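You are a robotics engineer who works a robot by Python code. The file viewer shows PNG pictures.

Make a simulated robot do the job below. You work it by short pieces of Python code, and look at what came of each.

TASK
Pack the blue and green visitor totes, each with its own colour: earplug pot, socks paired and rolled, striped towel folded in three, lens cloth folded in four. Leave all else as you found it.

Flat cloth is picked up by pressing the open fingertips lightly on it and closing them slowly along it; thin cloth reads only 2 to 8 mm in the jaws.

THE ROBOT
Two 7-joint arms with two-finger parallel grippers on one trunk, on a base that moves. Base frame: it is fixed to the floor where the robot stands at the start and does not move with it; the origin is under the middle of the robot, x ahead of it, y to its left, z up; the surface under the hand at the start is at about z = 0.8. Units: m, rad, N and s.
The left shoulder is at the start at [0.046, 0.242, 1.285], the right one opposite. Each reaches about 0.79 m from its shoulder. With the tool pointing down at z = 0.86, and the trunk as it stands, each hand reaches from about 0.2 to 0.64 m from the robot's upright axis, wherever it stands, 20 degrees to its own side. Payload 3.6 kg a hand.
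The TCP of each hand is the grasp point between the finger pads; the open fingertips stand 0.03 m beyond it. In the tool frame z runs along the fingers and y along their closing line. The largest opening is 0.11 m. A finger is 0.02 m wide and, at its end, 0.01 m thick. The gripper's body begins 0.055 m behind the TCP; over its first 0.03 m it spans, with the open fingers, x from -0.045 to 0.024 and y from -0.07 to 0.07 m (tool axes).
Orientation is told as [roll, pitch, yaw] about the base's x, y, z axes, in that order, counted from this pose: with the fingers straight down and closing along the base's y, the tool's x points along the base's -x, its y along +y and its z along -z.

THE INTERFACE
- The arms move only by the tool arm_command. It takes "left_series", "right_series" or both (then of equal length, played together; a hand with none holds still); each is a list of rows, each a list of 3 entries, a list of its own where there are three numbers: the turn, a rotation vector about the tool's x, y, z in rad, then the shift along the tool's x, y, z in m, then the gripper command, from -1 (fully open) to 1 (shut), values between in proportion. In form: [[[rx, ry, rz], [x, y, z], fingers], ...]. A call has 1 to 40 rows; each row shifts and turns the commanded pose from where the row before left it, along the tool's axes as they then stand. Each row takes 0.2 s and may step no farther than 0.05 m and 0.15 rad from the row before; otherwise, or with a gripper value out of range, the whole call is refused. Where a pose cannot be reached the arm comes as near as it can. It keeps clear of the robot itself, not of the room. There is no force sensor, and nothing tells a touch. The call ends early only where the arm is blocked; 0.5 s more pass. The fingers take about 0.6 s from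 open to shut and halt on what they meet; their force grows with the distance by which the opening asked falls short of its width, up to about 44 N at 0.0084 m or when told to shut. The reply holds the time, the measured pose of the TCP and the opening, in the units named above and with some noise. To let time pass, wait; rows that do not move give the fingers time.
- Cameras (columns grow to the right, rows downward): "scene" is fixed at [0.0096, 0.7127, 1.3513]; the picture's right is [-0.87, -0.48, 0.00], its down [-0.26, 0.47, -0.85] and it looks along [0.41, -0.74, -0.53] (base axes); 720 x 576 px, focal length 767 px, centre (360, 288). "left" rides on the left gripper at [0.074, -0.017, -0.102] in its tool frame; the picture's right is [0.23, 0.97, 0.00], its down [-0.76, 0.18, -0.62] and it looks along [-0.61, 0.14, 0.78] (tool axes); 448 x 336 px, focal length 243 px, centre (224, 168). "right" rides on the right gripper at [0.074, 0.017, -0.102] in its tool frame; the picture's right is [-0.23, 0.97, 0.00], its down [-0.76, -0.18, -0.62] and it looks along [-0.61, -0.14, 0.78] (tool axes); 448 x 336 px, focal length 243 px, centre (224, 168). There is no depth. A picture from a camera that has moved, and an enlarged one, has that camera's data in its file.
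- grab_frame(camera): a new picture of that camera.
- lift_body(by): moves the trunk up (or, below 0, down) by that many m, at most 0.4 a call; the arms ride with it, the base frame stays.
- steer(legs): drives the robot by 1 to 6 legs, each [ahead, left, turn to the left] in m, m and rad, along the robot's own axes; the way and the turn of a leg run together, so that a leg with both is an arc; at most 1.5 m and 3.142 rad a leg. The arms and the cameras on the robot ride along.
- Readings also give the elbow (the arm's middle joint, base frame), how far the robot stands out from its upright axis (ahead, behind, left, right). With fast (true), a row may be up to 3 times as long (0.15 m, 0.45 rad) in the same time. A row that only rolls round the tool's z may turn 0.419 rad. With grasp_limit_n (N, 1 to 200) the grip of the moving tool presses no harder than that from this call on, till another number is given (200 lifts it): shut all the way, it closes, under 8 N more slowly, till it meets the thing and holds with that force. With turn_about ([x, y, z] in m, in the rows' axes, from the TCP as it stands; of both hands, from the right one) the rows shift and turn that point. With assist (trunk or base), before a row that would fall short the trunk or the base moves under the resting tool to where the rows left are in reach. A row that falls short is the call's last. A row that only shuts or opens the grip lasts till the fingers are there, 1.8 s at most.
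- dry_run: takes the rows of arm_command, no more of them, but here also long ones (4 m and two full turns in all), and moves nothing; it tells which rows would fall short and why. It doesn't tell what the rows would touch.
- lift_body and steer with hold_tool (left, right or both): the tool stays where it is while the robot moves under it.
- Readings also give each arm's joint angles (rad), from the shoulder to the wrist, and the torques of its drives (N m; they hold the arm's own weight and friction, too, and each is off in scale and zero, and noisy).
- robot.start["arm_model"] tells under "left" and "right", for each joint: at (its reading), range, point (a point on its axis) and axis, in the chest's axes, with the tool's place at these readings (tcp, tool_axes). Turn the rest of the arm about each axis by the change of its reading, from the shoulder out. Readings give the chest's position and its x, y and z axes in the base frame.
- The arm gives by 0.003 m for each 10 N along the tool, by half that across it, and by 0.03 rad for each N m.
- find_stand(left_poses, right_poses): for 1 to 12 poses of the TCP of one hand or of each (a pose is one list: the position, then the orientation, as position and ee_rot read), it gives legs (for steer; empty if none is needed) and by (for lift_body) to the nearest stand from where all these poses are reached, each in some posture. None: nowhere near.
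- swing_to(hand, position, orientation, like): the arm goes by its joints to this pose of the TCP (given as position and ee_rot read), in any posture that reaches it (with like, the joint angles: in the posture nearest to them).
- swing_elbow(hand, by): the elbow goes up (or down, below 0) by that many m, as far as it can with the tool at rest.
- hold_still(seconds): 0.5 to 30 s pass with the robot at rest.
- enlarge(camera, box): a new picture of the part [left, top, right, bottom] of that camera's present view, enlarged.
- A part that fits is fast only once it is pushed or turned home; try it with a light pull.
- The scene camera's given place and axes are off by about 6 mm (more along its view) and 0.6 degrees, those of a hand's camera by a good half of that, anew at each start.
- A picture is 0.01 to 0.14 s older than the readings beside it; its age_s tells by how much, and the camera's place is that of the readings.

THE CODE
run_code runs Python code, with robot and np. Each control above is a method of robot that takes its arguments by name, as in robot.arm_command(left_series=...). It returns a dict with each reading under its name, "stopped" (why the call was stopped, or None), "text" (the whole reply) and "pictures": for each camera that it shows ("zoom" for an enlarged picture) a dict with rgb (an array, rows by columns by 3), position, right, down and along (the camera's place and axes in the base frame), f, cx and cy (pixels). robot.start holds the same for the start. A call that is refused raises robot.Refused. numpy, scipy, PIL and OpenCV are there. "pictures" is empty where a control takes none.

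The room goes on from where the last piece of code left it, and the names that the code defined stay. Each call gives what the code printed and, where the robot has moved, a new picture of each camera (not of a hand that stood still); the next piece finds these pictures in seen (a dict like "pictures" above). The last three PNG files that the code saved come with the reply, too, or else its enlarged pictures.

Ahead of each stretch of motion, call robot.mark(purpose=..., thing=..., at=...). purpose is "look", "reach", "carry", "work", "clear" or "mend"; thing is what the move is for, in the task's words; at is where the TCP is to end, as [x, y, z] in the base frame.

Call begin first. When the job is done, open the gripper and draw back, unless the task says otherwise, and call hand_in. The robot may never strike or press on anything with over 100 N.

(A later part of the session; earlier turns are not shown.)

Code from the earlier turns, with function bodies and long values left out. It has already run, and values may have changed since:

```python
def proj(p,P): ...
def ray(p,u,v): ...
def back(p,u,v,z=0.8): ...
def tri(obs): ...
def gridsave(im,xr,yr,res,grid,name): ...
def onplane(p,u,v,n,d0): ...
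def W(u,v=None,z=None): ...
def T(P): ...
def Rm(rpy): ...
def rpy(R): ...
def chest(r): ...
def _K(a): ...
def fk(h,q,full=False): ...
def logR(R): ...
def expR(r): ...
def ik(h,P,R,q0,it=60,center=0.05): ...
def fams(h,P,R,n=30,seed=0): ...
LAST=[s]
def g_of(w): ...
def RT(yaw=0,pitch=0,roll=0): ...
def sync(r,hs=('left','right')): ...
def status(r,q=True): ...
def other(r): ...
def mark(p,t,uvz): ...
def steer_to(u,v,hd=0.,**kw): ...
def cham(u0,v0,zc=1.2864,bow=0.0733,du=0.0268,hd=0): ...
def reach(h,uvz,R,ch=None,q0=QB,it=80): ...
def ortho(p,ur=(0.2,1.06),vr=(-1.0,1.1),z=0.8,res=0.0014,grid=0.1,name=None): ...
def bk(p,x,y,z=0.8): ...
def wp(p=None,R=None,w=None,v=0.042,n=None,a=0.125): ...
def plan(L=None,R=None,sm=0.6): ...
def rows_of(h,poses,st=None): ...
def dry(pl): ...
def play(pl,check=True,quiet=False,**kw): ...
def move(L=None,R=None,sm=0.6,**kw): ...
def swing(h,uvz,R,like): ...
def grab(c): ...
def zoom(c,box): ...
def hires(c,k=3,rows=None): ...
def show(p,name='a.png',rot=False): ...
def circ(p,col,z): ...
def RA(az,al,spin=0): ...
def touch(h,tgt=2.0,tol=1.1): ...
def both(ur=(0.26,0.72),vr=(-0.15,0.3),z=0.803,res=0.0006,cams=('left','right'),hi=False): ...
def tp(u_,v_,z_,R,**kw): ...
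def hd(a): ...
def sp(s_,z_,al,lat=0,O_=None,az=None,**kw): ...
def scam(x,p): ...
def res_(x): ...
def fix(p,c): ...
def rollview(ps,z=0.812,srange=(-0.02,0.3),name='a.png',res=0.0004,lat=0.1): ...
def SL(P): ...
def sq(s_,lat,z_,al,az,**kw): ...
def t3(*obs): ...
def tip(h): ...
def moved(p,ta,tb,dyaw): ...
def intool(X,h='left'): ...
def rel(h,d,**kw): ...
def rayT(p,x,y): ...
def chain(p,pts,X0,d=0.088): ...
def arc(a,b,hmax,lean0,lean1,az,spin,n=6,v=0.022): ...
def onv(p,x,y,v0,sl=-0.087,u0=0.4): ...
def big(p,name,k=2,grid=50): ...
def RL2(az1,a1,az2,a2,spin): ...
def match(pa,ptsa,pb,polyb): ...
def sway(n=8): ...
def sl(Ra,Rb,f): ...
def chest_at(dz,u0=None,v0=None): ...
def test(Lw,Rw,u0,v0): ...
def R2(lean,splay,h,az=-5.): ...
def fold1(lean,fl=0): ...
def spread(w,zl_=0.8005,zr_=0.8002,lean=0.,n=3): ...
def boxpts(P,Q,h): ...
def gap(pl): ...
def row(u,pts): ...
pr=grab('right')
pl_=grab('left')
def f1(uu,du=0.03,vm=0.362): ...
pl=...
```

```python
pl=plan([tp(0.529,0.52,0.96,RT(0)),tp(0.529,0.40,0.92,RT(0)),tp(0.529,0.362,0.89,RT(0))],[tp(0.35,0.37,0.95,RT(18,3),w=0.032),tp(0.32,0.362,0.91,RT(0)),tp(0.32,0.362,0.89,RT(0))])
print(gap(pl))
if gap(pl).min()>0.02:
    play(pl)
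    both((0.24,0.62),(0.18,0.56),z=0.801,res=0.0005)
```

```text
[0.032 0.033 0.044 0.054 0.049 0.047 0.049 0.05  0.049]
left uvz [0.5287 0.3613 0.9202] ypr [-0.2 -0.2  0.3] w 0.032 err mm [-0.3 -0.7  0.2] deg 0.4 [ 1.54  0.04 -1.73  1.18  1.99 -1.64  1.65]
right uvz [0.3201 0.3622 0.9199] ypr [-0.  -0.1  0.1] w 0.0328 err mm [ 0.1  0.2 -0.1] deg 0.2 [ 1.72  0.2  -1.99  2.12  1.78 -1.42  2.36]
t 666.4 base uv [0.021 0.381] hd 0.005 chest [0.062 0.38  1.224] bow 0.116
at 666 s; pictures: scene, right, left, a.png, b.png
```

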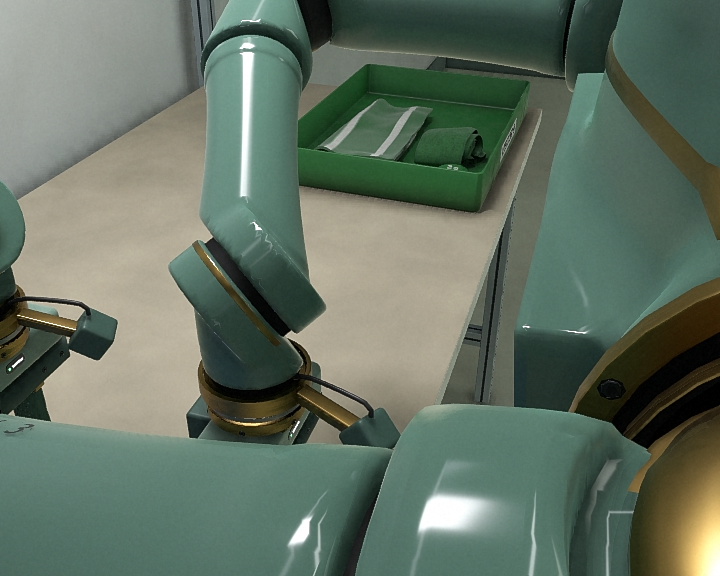

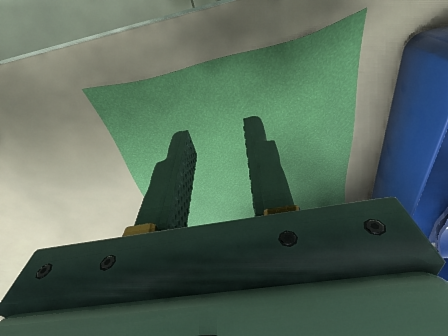

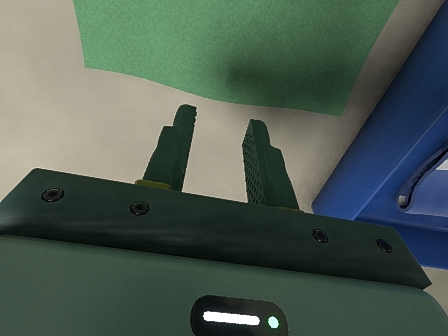

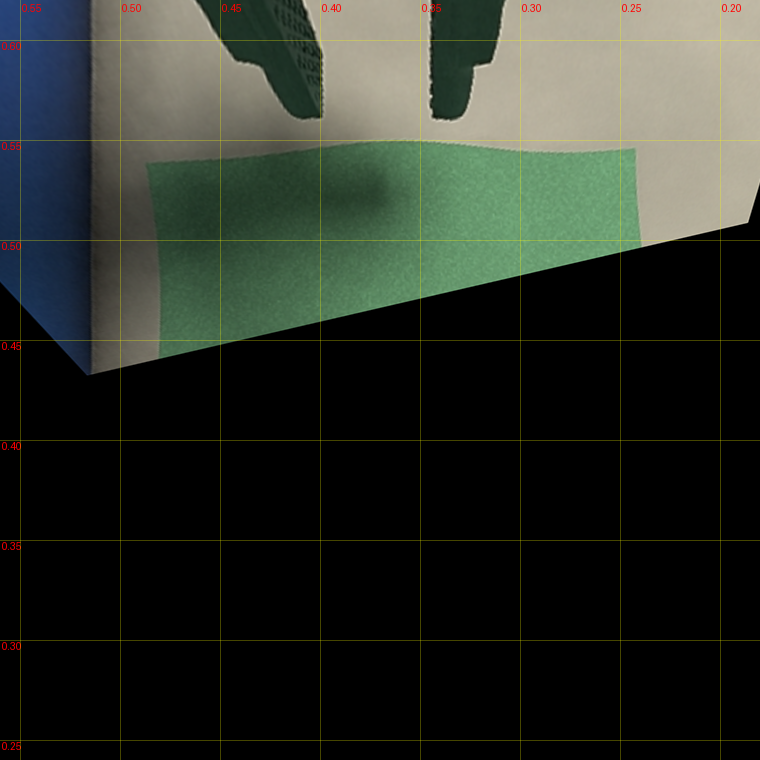

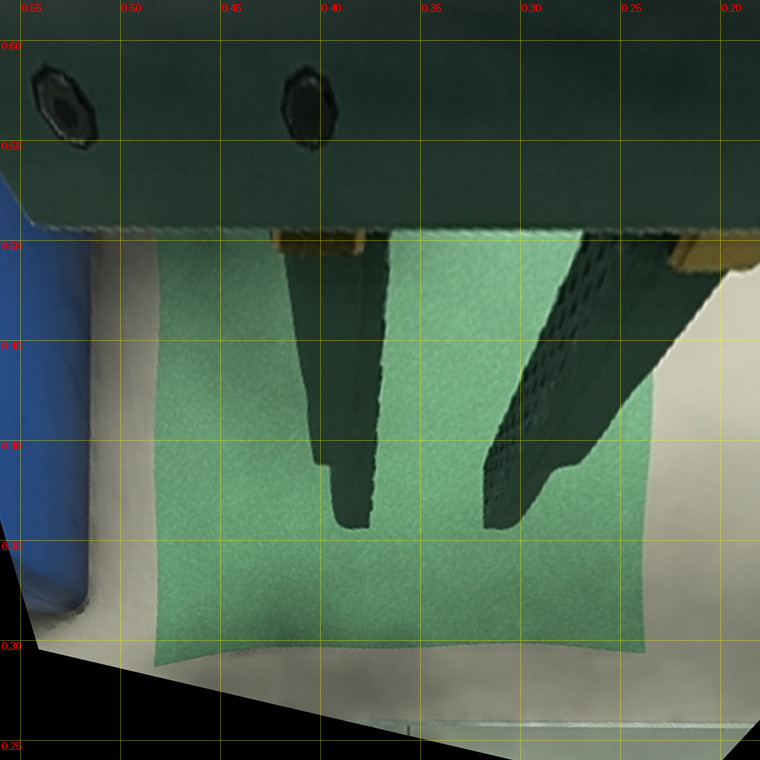

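```python
mark('reach','green lens cloth',(0.531,0.3635,0.828))
move([tp(0.531,0.364,0.815,RT(0)),tp(0.531,0.364,0.7975,RT(0),v=0.009)],[tp(0.317,0.3605,0.815,RT(0)),tp(0.317,0.3605,0.7975,RT(0),v=0.009)])
```

```text
left uvz [0.5313 0.3633 0.8303] ypr [0.2 0.1 0.2] w 0.032 err mm [ 0.3 -0.7  2.8] deg 0.3 [ 1.36 -0.03 -1.75  0.97  1.81 -1.48  1.49]
right uvz [0.3169 0.3612 0.8308] ypr [ 0.2 -0.   0.1] w 0.0299 err mm [-0.1  0.7  3.3] deg 0.2 [ 1.5   0.17 -2.1   1.97  1.53 -1.34  2.32]
t 667.9 base uv [0.021 0.381] hd 0.005 chest [0.061 0.38  1.224] bow 0.115
at 668 s; pictures: scene, right, left
```

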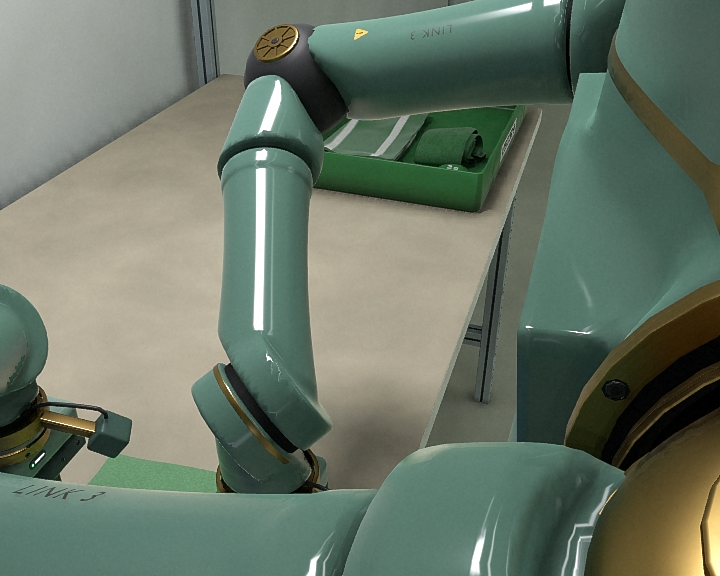

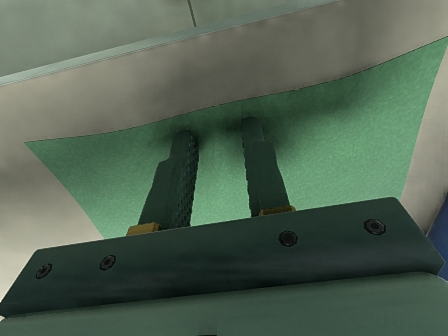

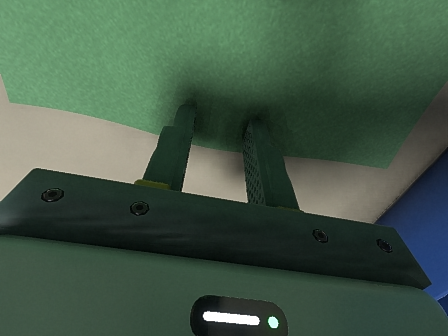

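```python
mark('work','green lens cloth',(0.531,0.3635,0.828))
move([wp(w=0.0,n=7),wp(n=2)],[wp(w=0.0,n=7),wp(n=2)],sm=0)
big(grab('right'),'a.png',2);big(grab('left'),'b.png',2)
```

```text
left uvz [0.5311 0.3631 0.8304] ypr [-0.2 -0.1  0. ] w 0.0018 err mm [ 0.1 -0.9  2.9] deg 0.2 [ 1.35 -0.03 -1.75  0.97  1.81 -1.49  1.48]
right uvz [0.3171 0.3612 0.8308] ypr [0.2 0.2 0.1] w 0.0021 err mm [0.1 0.7 3.3] deg 0.3 [ 1.51  0.17 -2.1   1.97  1.53 -1.35  2.33]
t 671.3 base uv [0.021 0.381] hd 0.005 chest [0.061 0.38  1.224] bow 0.115
at 671 s; pictures: scene, right, left, a.png, b.png
```

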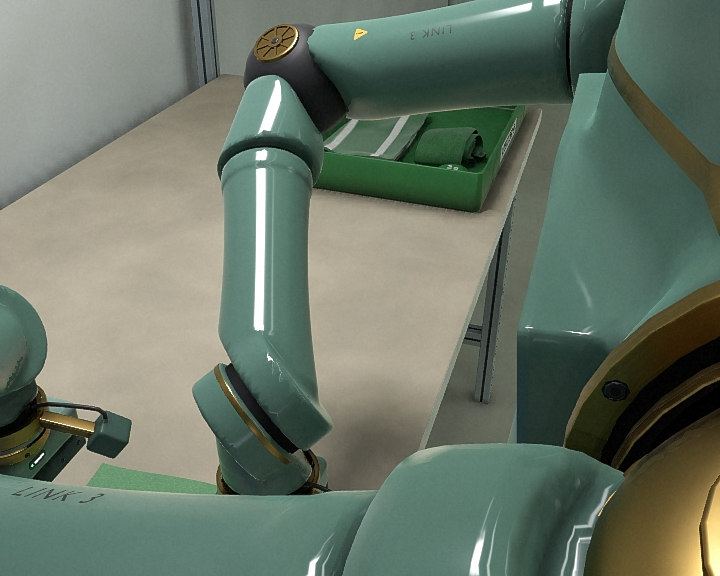

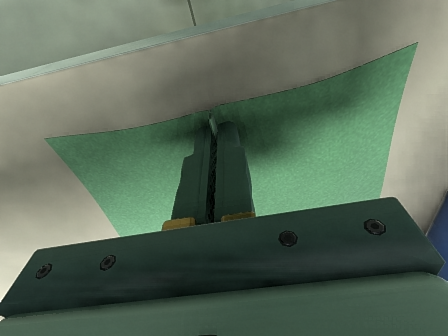

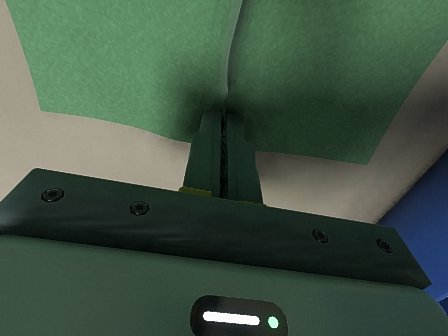

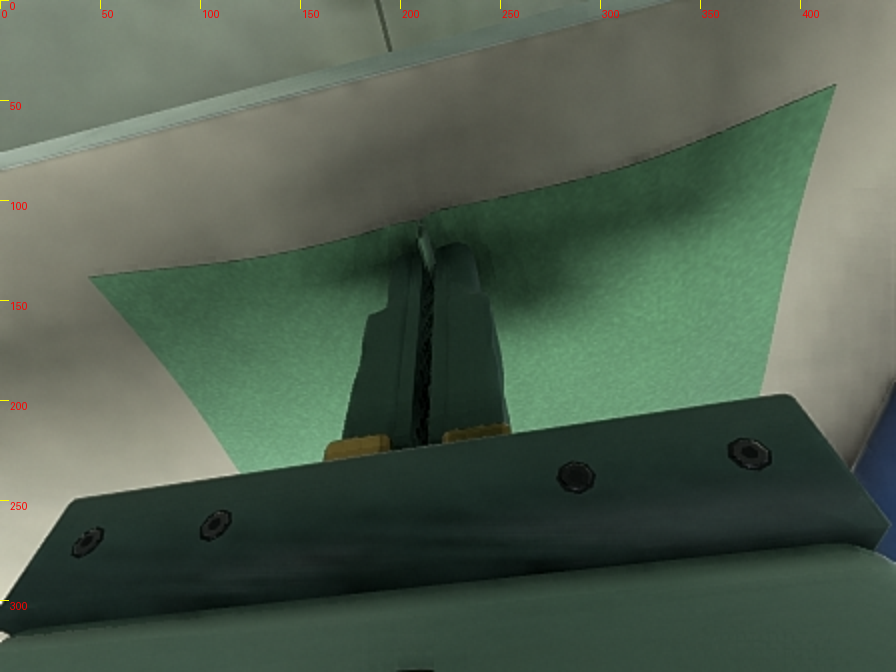

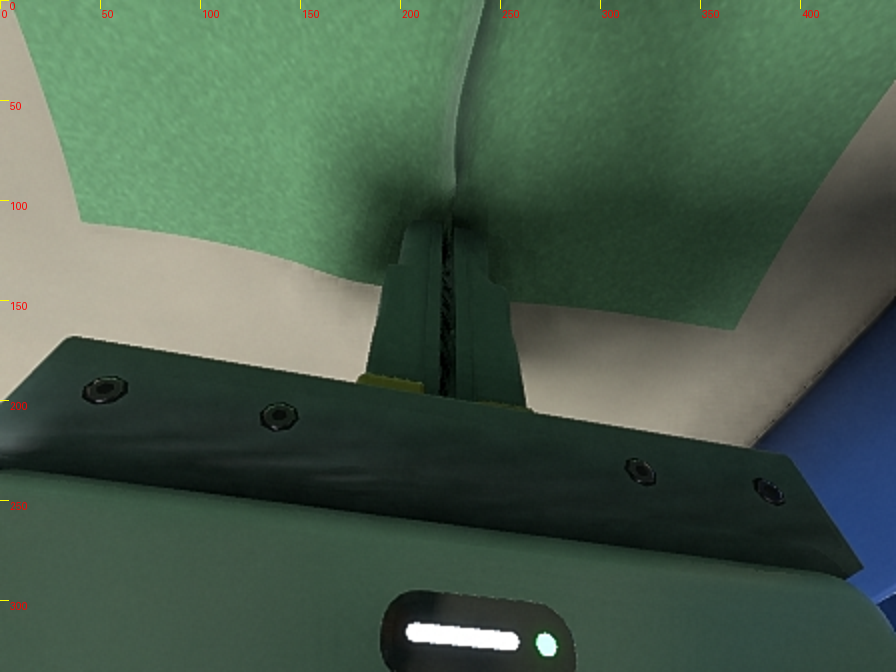

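```python
pr=grab('right');pl_=grab('left')
print('near corners',bk(pr,45,138,0.801),bk(pr,418,42,0.801));print('far corners',bk(pl_,40,110,0.801),bk(pl_,368,165,0.801))
def pair(du,v,z,lean,**kw): return (tp(0.531+du,v+0.0015,z,RA(-90,lean,0),**kw),tp(0.317+du,v-0.0015,z,RA(-90,lean,0),**kw))
P=[pair(0.0,0.362,0.83,0,v=0.02) if False else None]
def pair(du,vv,z,lean,sp=0.025): return (tp(0.531+du,vv+0.0015,z,RA(-90,lean,0),v=sp),tp(0.317+du,vv-0.0015,z,RA(-90,lean,0),v=sp))
P=[pair(0.0,0.362,0.83,0,0.02),pair(0.008,0.355,0.885,5),pair(0.02,0.32,0.945,22)]
mark('work','green lens cloth',(0.55,0.33,0.97))
pl=plan([a for a,b in P],[b for a,b in P]);print(gap(pl))
play(pl)
big(grab('right'),'a.png',2);big(grab('left'),'b.png',2)
```

```text
near corners [0.2928 0.256  0.801 ] [0.286  0.4665 0.801 ]
far corners [0.5442 0.2569 0.801 ] [0.5372 0.469  0.801 ]
[0.054 0.054 0.054 0.054 0.054 0.054 0.054 0.055]
left uvz [0.5507 0.3319 0.9729] ypr [  0.   -0.  -21.7] w 0.0018 err mm [-0.3 -0.9  0.1] deg 0.3 [ 1.5   0.15 -1.52  1.24  1.99 -1.42  1.44]
right uvz [0.3368 0.3293 0.9738] ypr [  0.1  -0.  -21.7] w 0.0021 err mm [-0.2 -0.4  1. ] deg 0.3 [ 1.97  0.04 -2.05  2.01  2.27 -1.68  2.36]
t 673.4 base uv [0.021 0.381] hd 0.005 chest [0.063 0.38  1.224] bow 0.117
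at 674 s; pictures: scene, right, left, a.png, b.png
```

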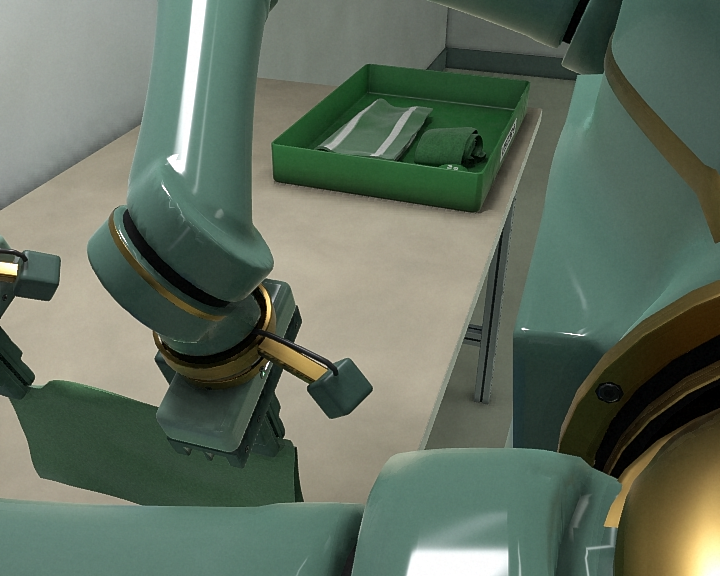

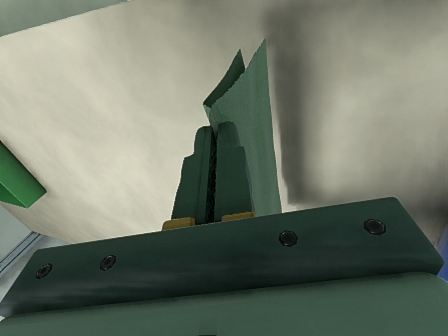

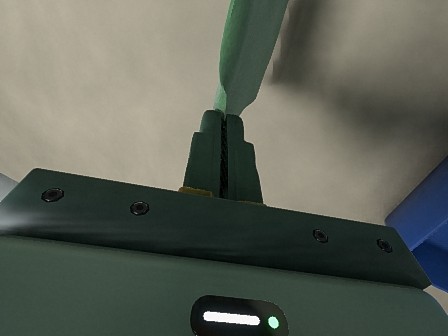

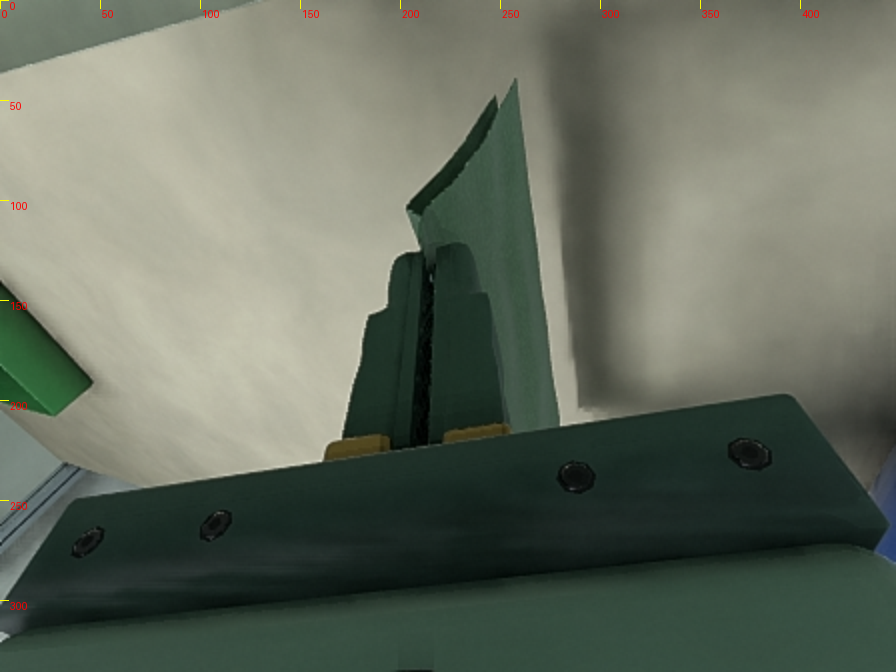

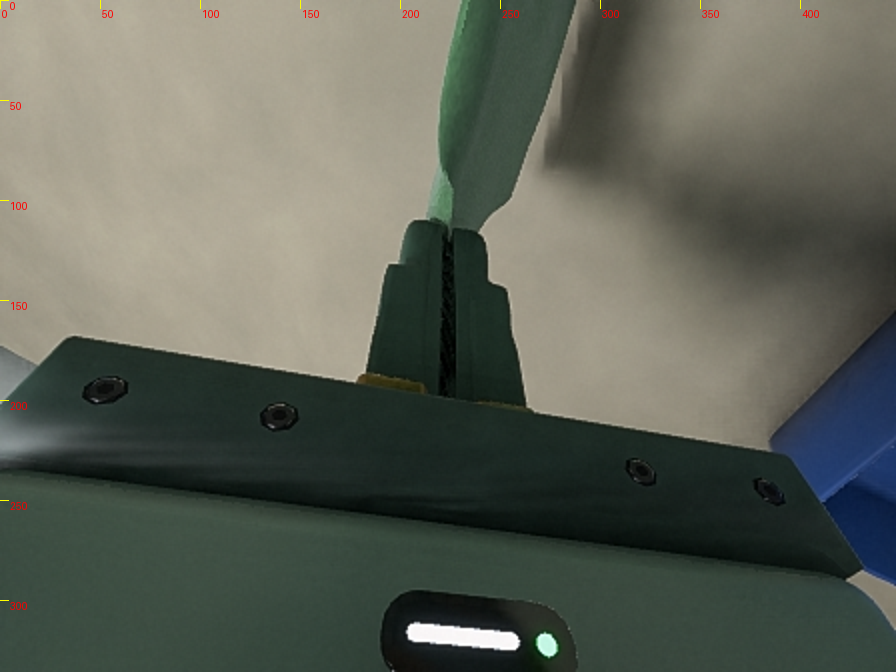

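```python
pr=grab('right');ps=grab('scene')
for z in (0.83,0.84,0.85): print(z,bk(pr,258,39,z),bk(pr,247.5,48,z),bk(ps,42,479,z))
zoom('scene',[0,330,330,560])
```

```text
0.83 [0.3104 0.3144 0.83  ] [0.3165 0.3035 0.83  ] [0.5661 0.3115 0.83  ]
0.84 [0.3082 0.3175 0.84  ] [0.314  0.3071 0.84  ] [0.558  0.3189 0.84  ]
0.85 [0.306  0.3205 0.85  ] [0.3115 0.3107 0.85  ] [0.5498 0.3263 0.85  ]
at 675 s; pictures: 1618_zoom.png
```

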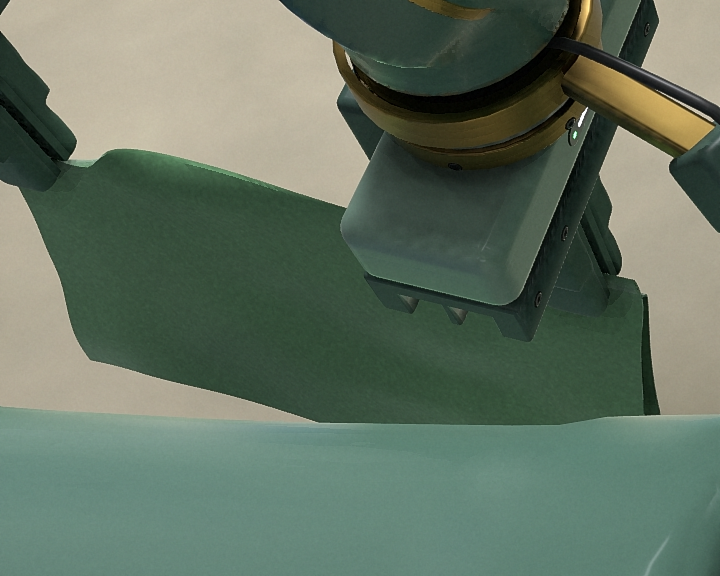

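```python
P=[pair(0.03,0.26,0.94,35,0.035),pair(0.035,0.205,0.925,42,0.03),pair(0.035,0.215,0.912,42,0.02),pair(0.035,0.262,0.896,42,0.022),pair(0.035,0.302,0.87,40,0.022),pair(0.035,0.325,0.84,36,0.02),pair(0.035,0.336,0.812,32,0.016)]
mark('work','green lens cloth',(0.566,0.352,0.838))
pl=plan([a for a,b in P],[b for a,b in P]);print(gap(pl).min(),dry(pl))
play(pl)
big(grab('right'),'a.png',2);big(grab('left'),'b.png',2)
```

```text
0.055 every row is in reach
left uvz [0.5657 0.3534 0.8367] ypr [ -0.2  -0.1 -32.1] w 0.0018 err mm [-0.3 -0.  -0.7] deg 0.3 [ 1.18  0.14 -1.4   0.95  1.87 -1.15  0.94]
right uvz [0.3529 0.3509 0.8372] ypr [  0.1   0.1 -31.9] w 0.0021 err mm [ 0.9  0.5 -0.2] deg 0.2 [ 1.54 -0.16 -2.18  1.55  2.12 -1.86  2.36]
t 678.0 base uv [0.021 0.381] hd 0.005 chest [0.062 0.38  1.224] bow 0.116
at 678 s; pictures: scene, right, left, a.png, b.png
```

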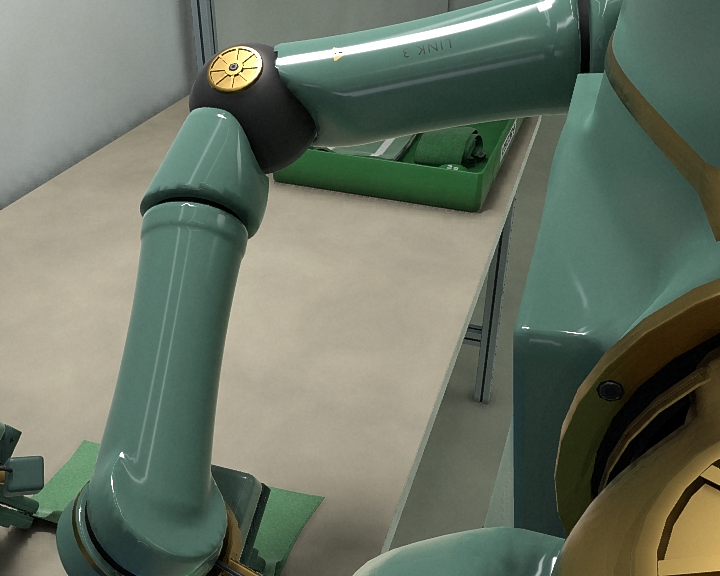

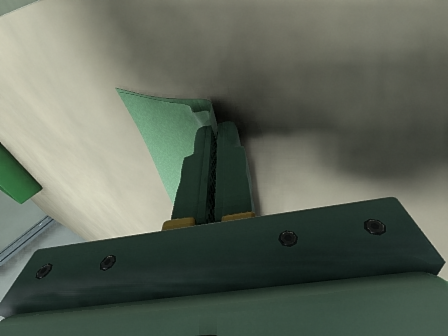

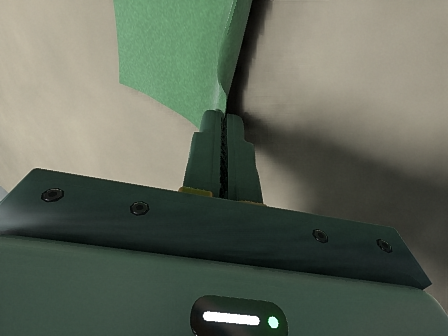

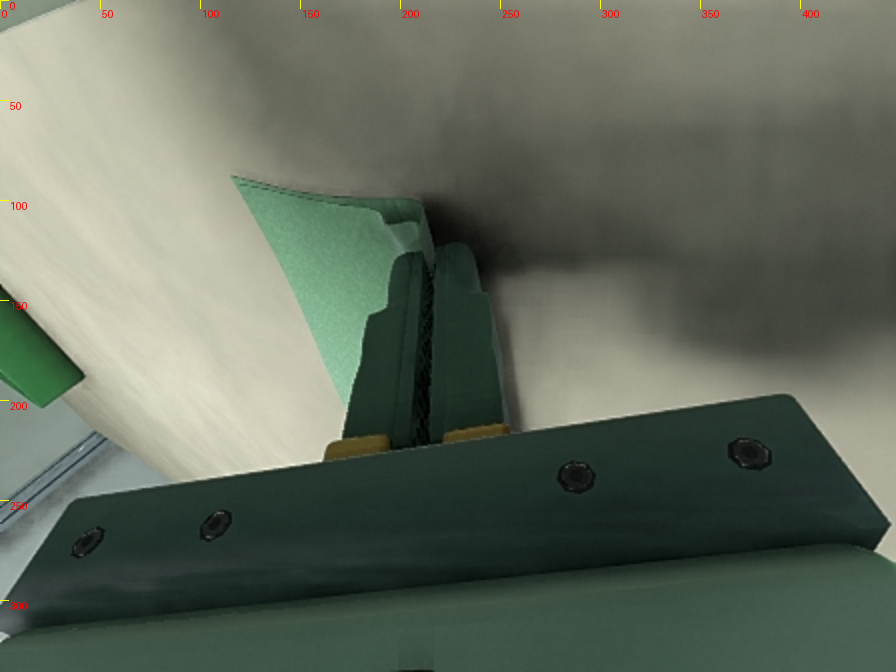

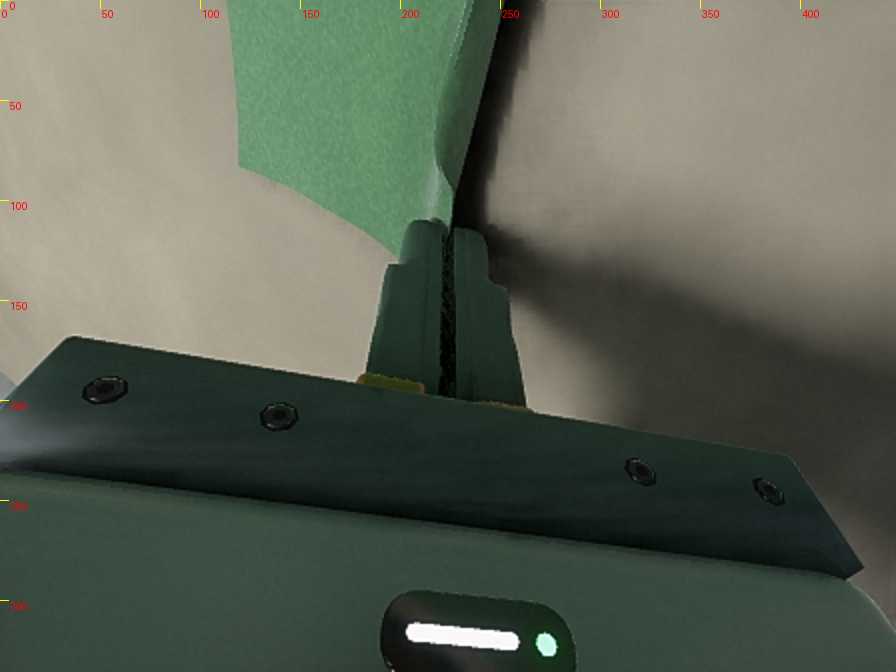

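```python
mark('clear','green lens cloth',(0.566,0.385,0.87))
Ra=RA(-90,32,0)
L=[wp(w=0.016,n=3),wp(n=1),tp(0.566,0.366,0.83,Ra,v=0.015),tp(0.562,0.385,0.88,RA(-90,22,-5),w=0.03)]
R=[wp(w=0.016,n=3),wp(n=1),tp(0.352,0.363,0.83,Ra,v=0.015),tp(0.35,0.35,0.88,RA(-90,22,5),w=0.03)]
RLh=R2(0,9,'left',az=0);RRh=R2(0,9,'right',az=0)
L2=[tp(0.54,0.42,0.92,RA(-90,14,-35)),tp(0.475,0.40,0.92,RA(-90,10,-75)),tp(0.454,0.345,0.90,RLh)]
R2_=[tp(0.36,0.24,0.92,RA(-90,8,35)),tp(0.43,0.20,0.92,RA(90,6,75)),tp(0.454,0.245,0.90,RRh)]
pl=plan(L+L2,R+R2_);print(gap(pl),dry(pl))
```

```text
[0.055 0.055 0.055 0.055 0.055 0.055 0.054 0.053 0.051 0.053 0.066 0.097 0.114 0.115 0.109 0.097 0.091 0.091 0.088 0.063 0.029 0.015] every row is in reach
at 678 s; pictures: scene
```

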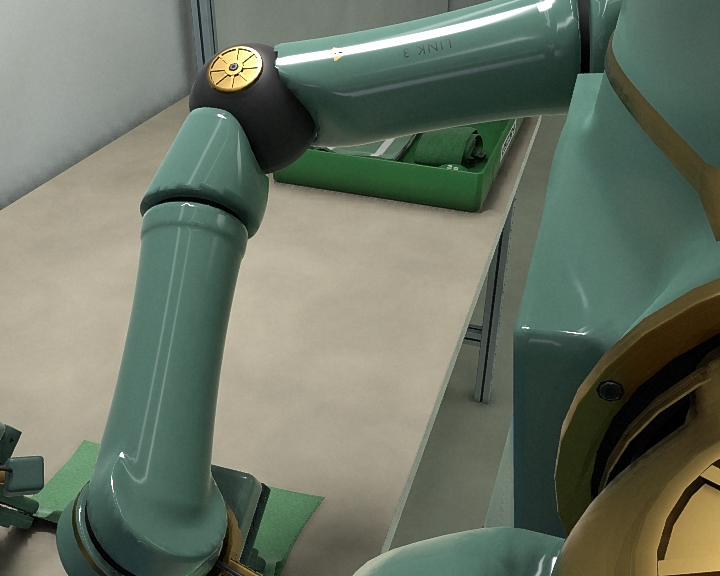

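```python
RLh=R2(0,14,'left',az=0);RRh=R2(0,14,'right',az=0)
play(plan(L,R),quiet=True)
mark('reach','green lens cloth',(0.454,0.36,0.93))
L2=[tp(0.54,0.42,0.92,RA(-90,16,-35)),tp(0.475,0.39,0.92,RA(-90,14,-75)),tp(0.454,0.35,0.90,RLh)]
R2_=[tp(0.36,0.25,0.92,RA(-90,6,35)),tp(0.43,0.21,0.92,RA(90,9,75)),tp(0.454,0.24,0.90,RRh)]
pl=plan(L2,R2_);print(gap(pl))
play(pl)
both((0.28,0.64),(0.16,0.44),z=0.802,res=0.0004,hi=True)
```

```text
[0.051 0.052 0.061 0.086 0.108 0.115 0.112 0.1   0.09  0.086 0.087 0.084 0.07  0.053 0.048]
left uvz [0.4537 0.3553 0.9285] ypr [-89.9  14.   -0.1] w 0.0296 err mm [-0.3 -2.  -0.6] deg 0.1 [ 1.35  0.27 -1.5   1.67  1.76 -1.6   0.28]
right uvz [0.4541 0.2331 0.929 ] ypr [90.1 14.2 -0. ] w 0.0302 err mm [ 0.1  0.4 -0.1] deg 0.2 [ 1.34  0.79 -1.49  1.93  1.83 -1.52 -0.  ]
t 685.2 base uv [0.021 0.381] hd 0.005 chest [0.062 0.38  1.224] bow 0.117
at 685 s; pictures: scene, right, left, a.png, b.png
```

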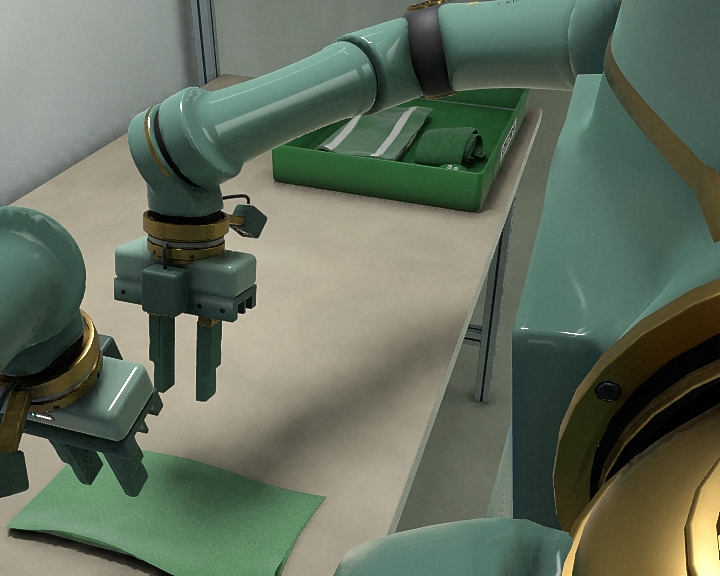

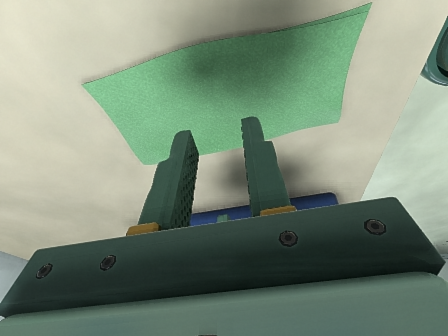

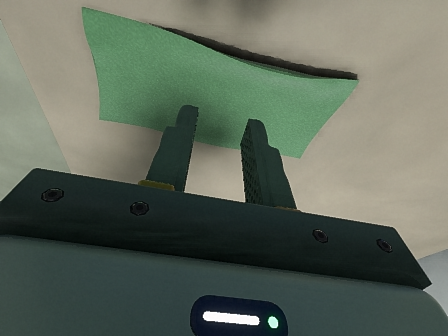

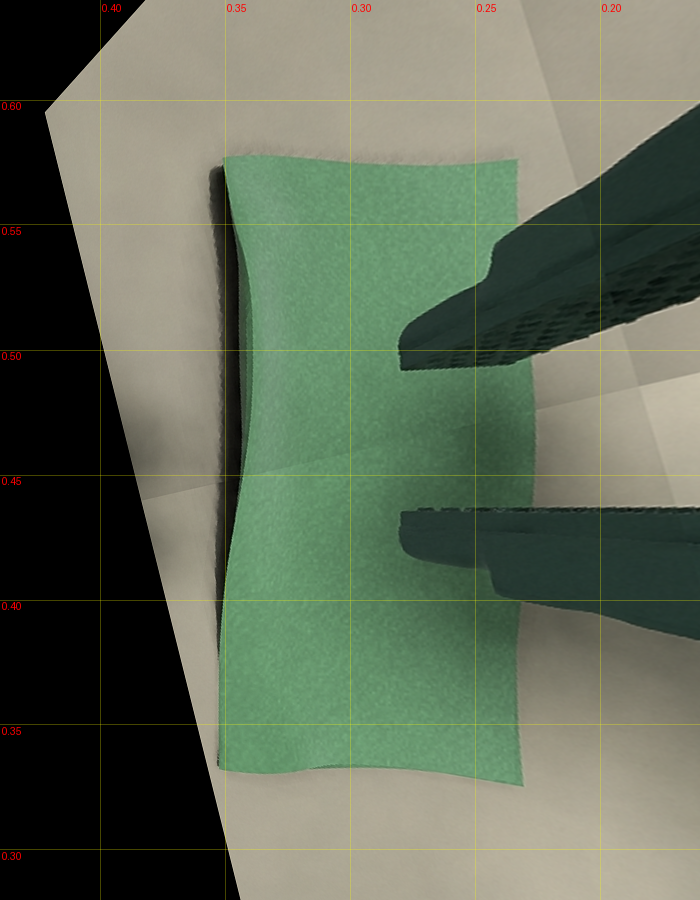

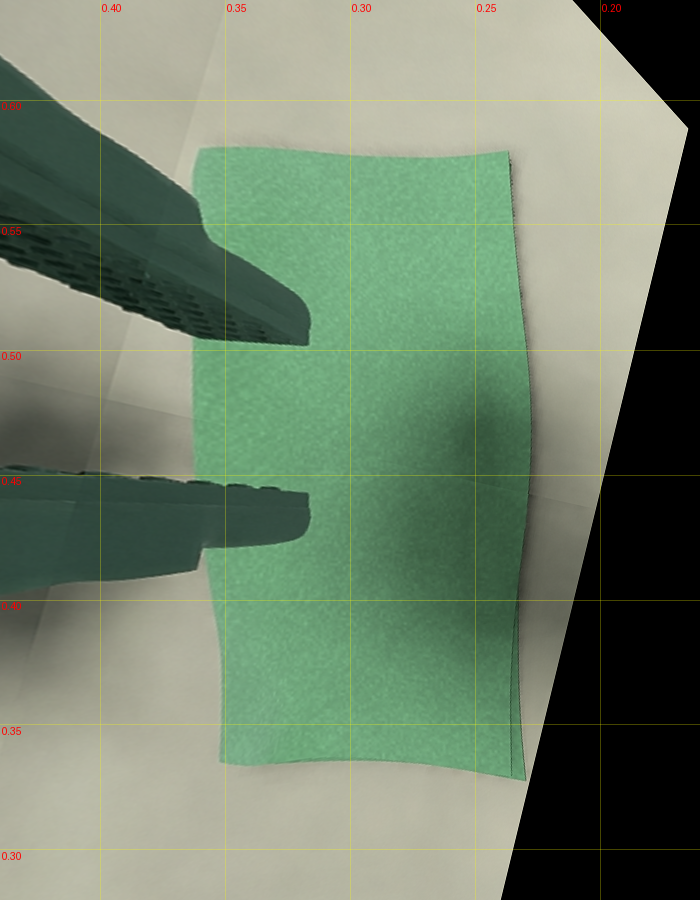

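```python
RLh=R2(0,13,'left',az=0);RRh=R2(0,13,'right',az=0)
mark('reach','green lens cloth',(0.454,0.34,0.83))
L=[tp(0.454,0.336,0.845,RLh,w=0.034),tp(0.454,0.335,0.822,RLh,v=0.012),tp(0.454,0.334,0.8002,RLh,v=0.009)]
R=[tp(0.4555,0.248,0.816,RRh,w=0.034),tp(0.4555,0.248,0.8002,RRh,v=0.009),None]
pl=plan(L,R);print(gap(pl))
if gap(pl).min()>0.012:
    play(pl)
    both((0.28,0.64),(0.16,0.44),z=0.802,res=0.0004,hi=True)
```

```text
[0.043 0.036 0.033 0.032 0.028 0.023 0.02  0.019]
left uvz [0.454  0.3388 0.8325] ypr [-90.1  13.    0. ] w 0.0335 err mm [ 0.  -1.9  3.1] deg 0.1 [ 1.17  0.17 -1.55  1.44  1.56 -1.45  0.13]
right uvz [0.4555 0.2418 0.8327] ypr [90.2 13.5 -0.4] w 0.0343 err mm [-0.   0.6  3.3] deg 0.7 [ 1.14  0.7  -1.52  1.75  1.6  -1.36 -0.13]
t 687.1 base uv [0.021 0.381] hd 0.005 chest [0.061 0.38  1.224] bow 0.116
at 687 s; pictures: scene, right, left, a.png, b.png
```

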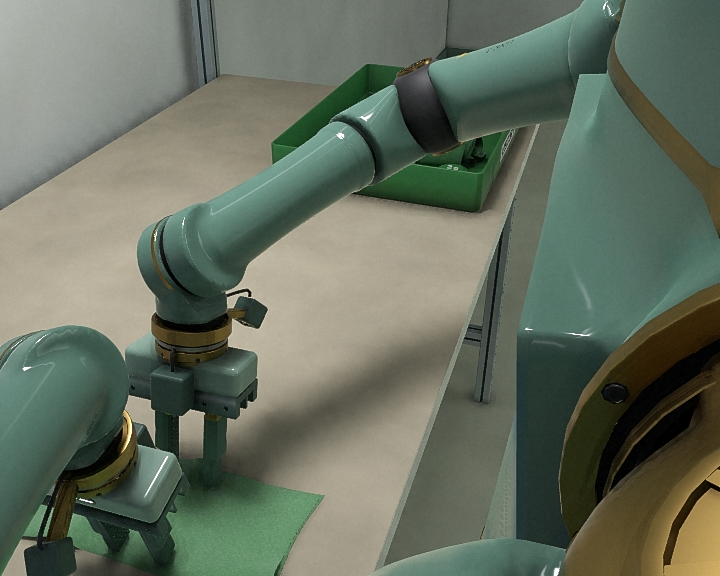

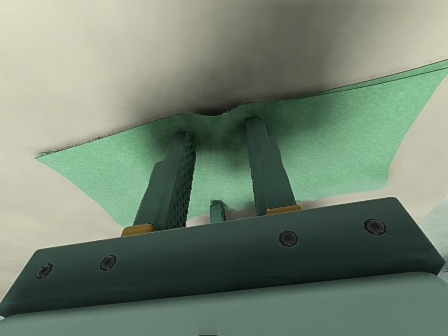

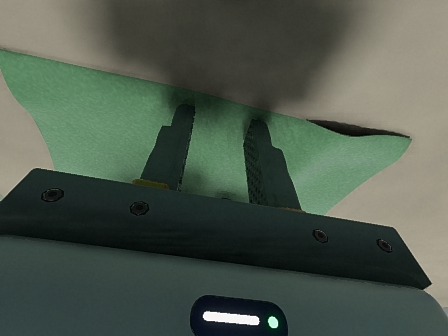

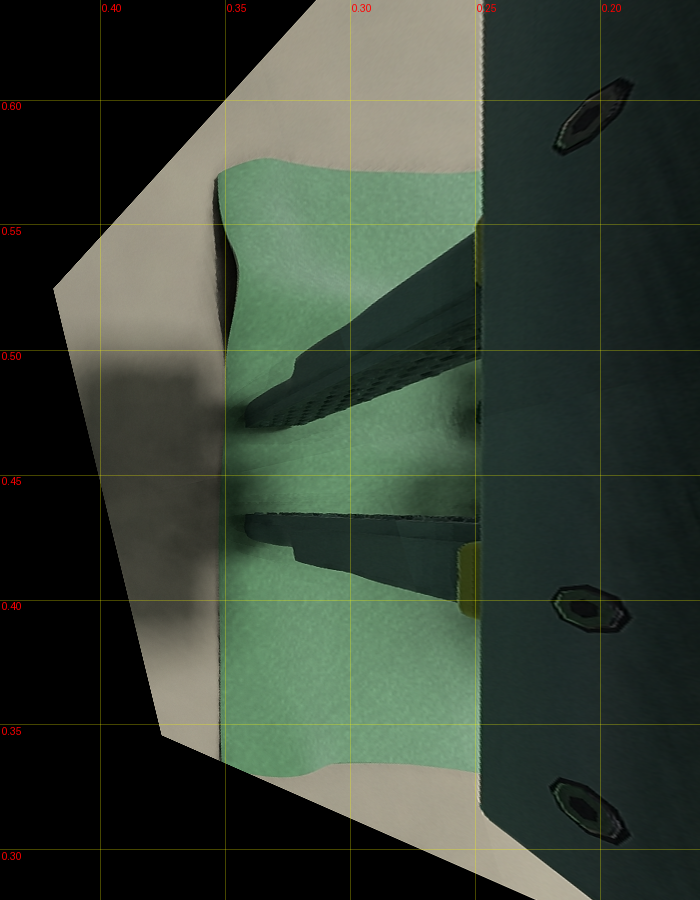

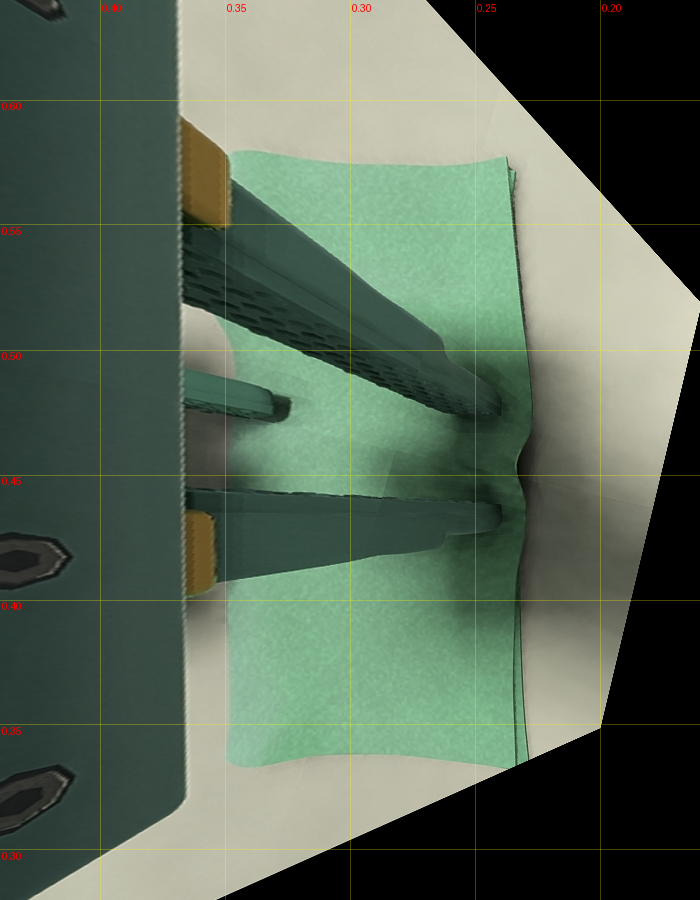

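```python
mark('work','green lens cloth',(0.454,0.34,0.83))
move([wp(w=0.0,n=8),wp(n=2)],[wp(w=0.0,n=8),wp(n=2)],sm=0)
both((0.28,0.64),(0.16,0.44),z=0.802,res=0.0004,hi=True)
r_=zoom('right',[150,70,290,175])
```

```text
left uvz [0.4535 0.3384 0.8326] ypr [-90.1  13.2   0.1] w 0.0036 err mm [-0.5 -2.3  3.2] deg 0.3 [ 1.17  0.18 -1.55  1.45  1.55 -1.45  0.13]
right uvz [0.4556 0.2419 0.8327] ypr [90.3 13.5 -0.1] w 0.0021 err mm [0.1 0.7 3.3] deg 0.6 [ 1.15  0.7  -1.52  1.75  1.61 -1.36 -0.13]
t 691.2 base uv [0.021 0.381] hd 0.005 chest [0.062 0.38  1.224] bow 0.116
at 691 s; pictures: scene, right, left, a.png, b.png
```

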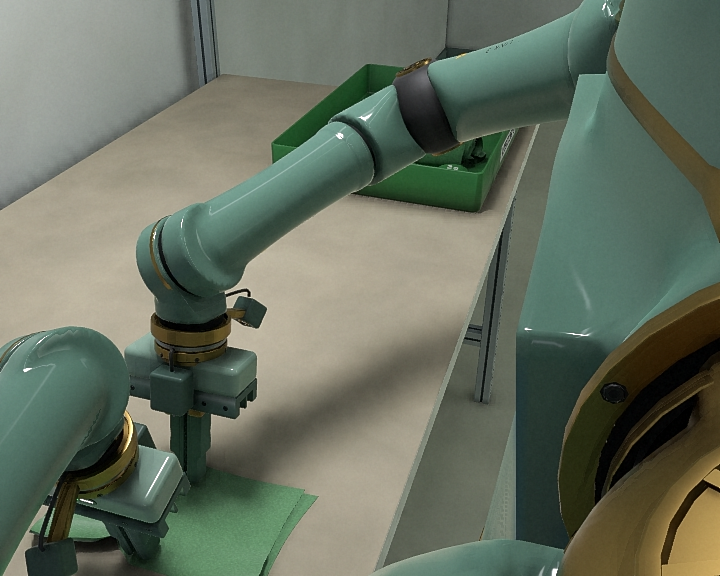

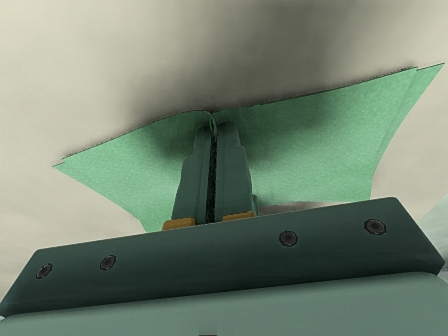

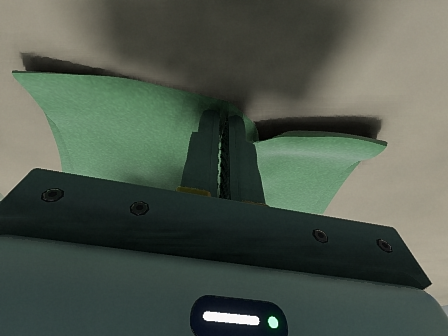

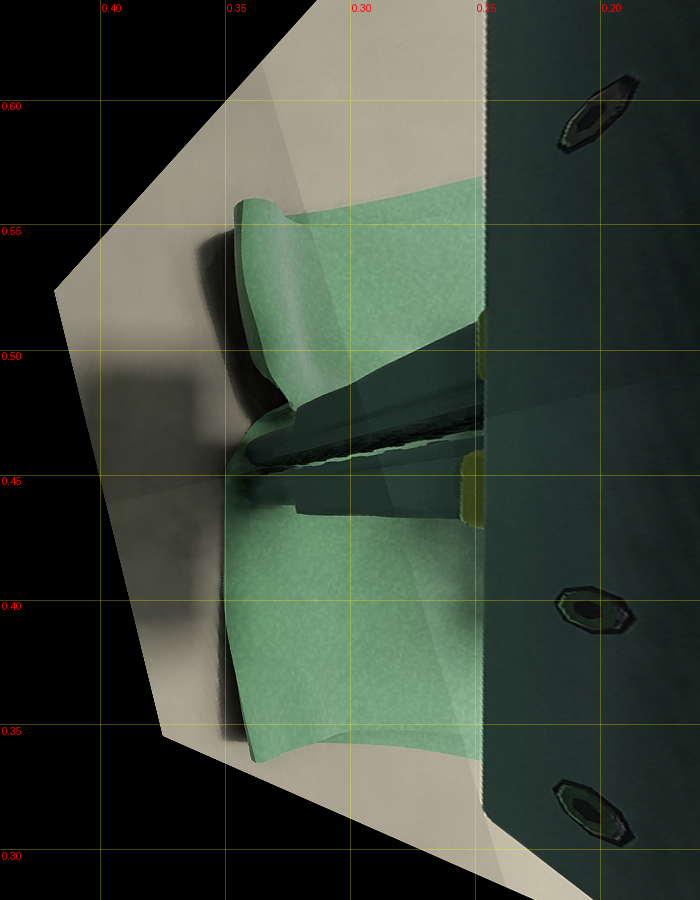

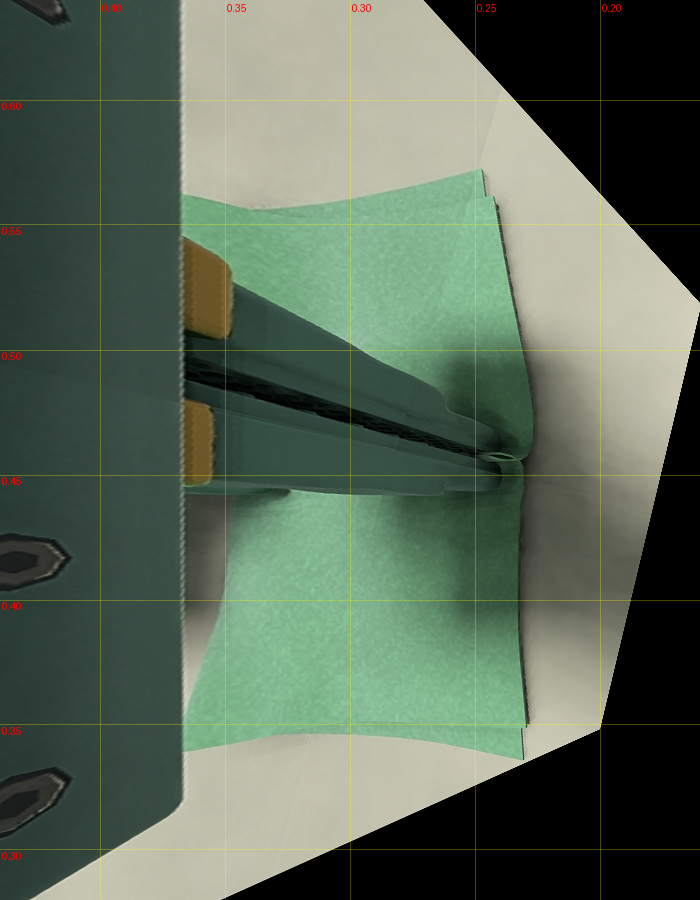

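```python
mark('work','green lens cloth',(0.454,0.34,0.845))
move([tp(0.454,0.334,0.8145,RLh,v=0.008)],[tp(0.4555,0.248,0.8145,RRh,v=0.008)])
p=hires('right',2,2); show(p,'a.png')
ortho(p,(0.28,0.64),(0.16,0.44),z=0.802,res=0.0004,grid=0.05,name='b.png')
q=zoom('right',[150,60,290,165]); show(q,'c.png')
```

```text
left uvz [0.4536 0.3386 0.8438] ypr [-89.9  13.1   0. ] w 0.0018 err mm [-0.4 -2.1  0.1] deg 0.2 [ 1.19  0.18 -1.55  1.48  1.58 -1.48  0.16]
right uvz [0.4553 0.242  0.8444] ypr [90.2 13.4  0. ] w 0.0021 err mm [-0.2  0.7  0.7] deg 0.4 [ 1.17  0.7  -1.52  1.78  1.63 -1.39 -0.1 ]
t 692.1 base uv [0.021 0.381] hd 0.005 chest [0.063 0.38  1.224] bow 0.117
at 692 s; pictures: scene, right, left, a.png, b.png, c.png
```

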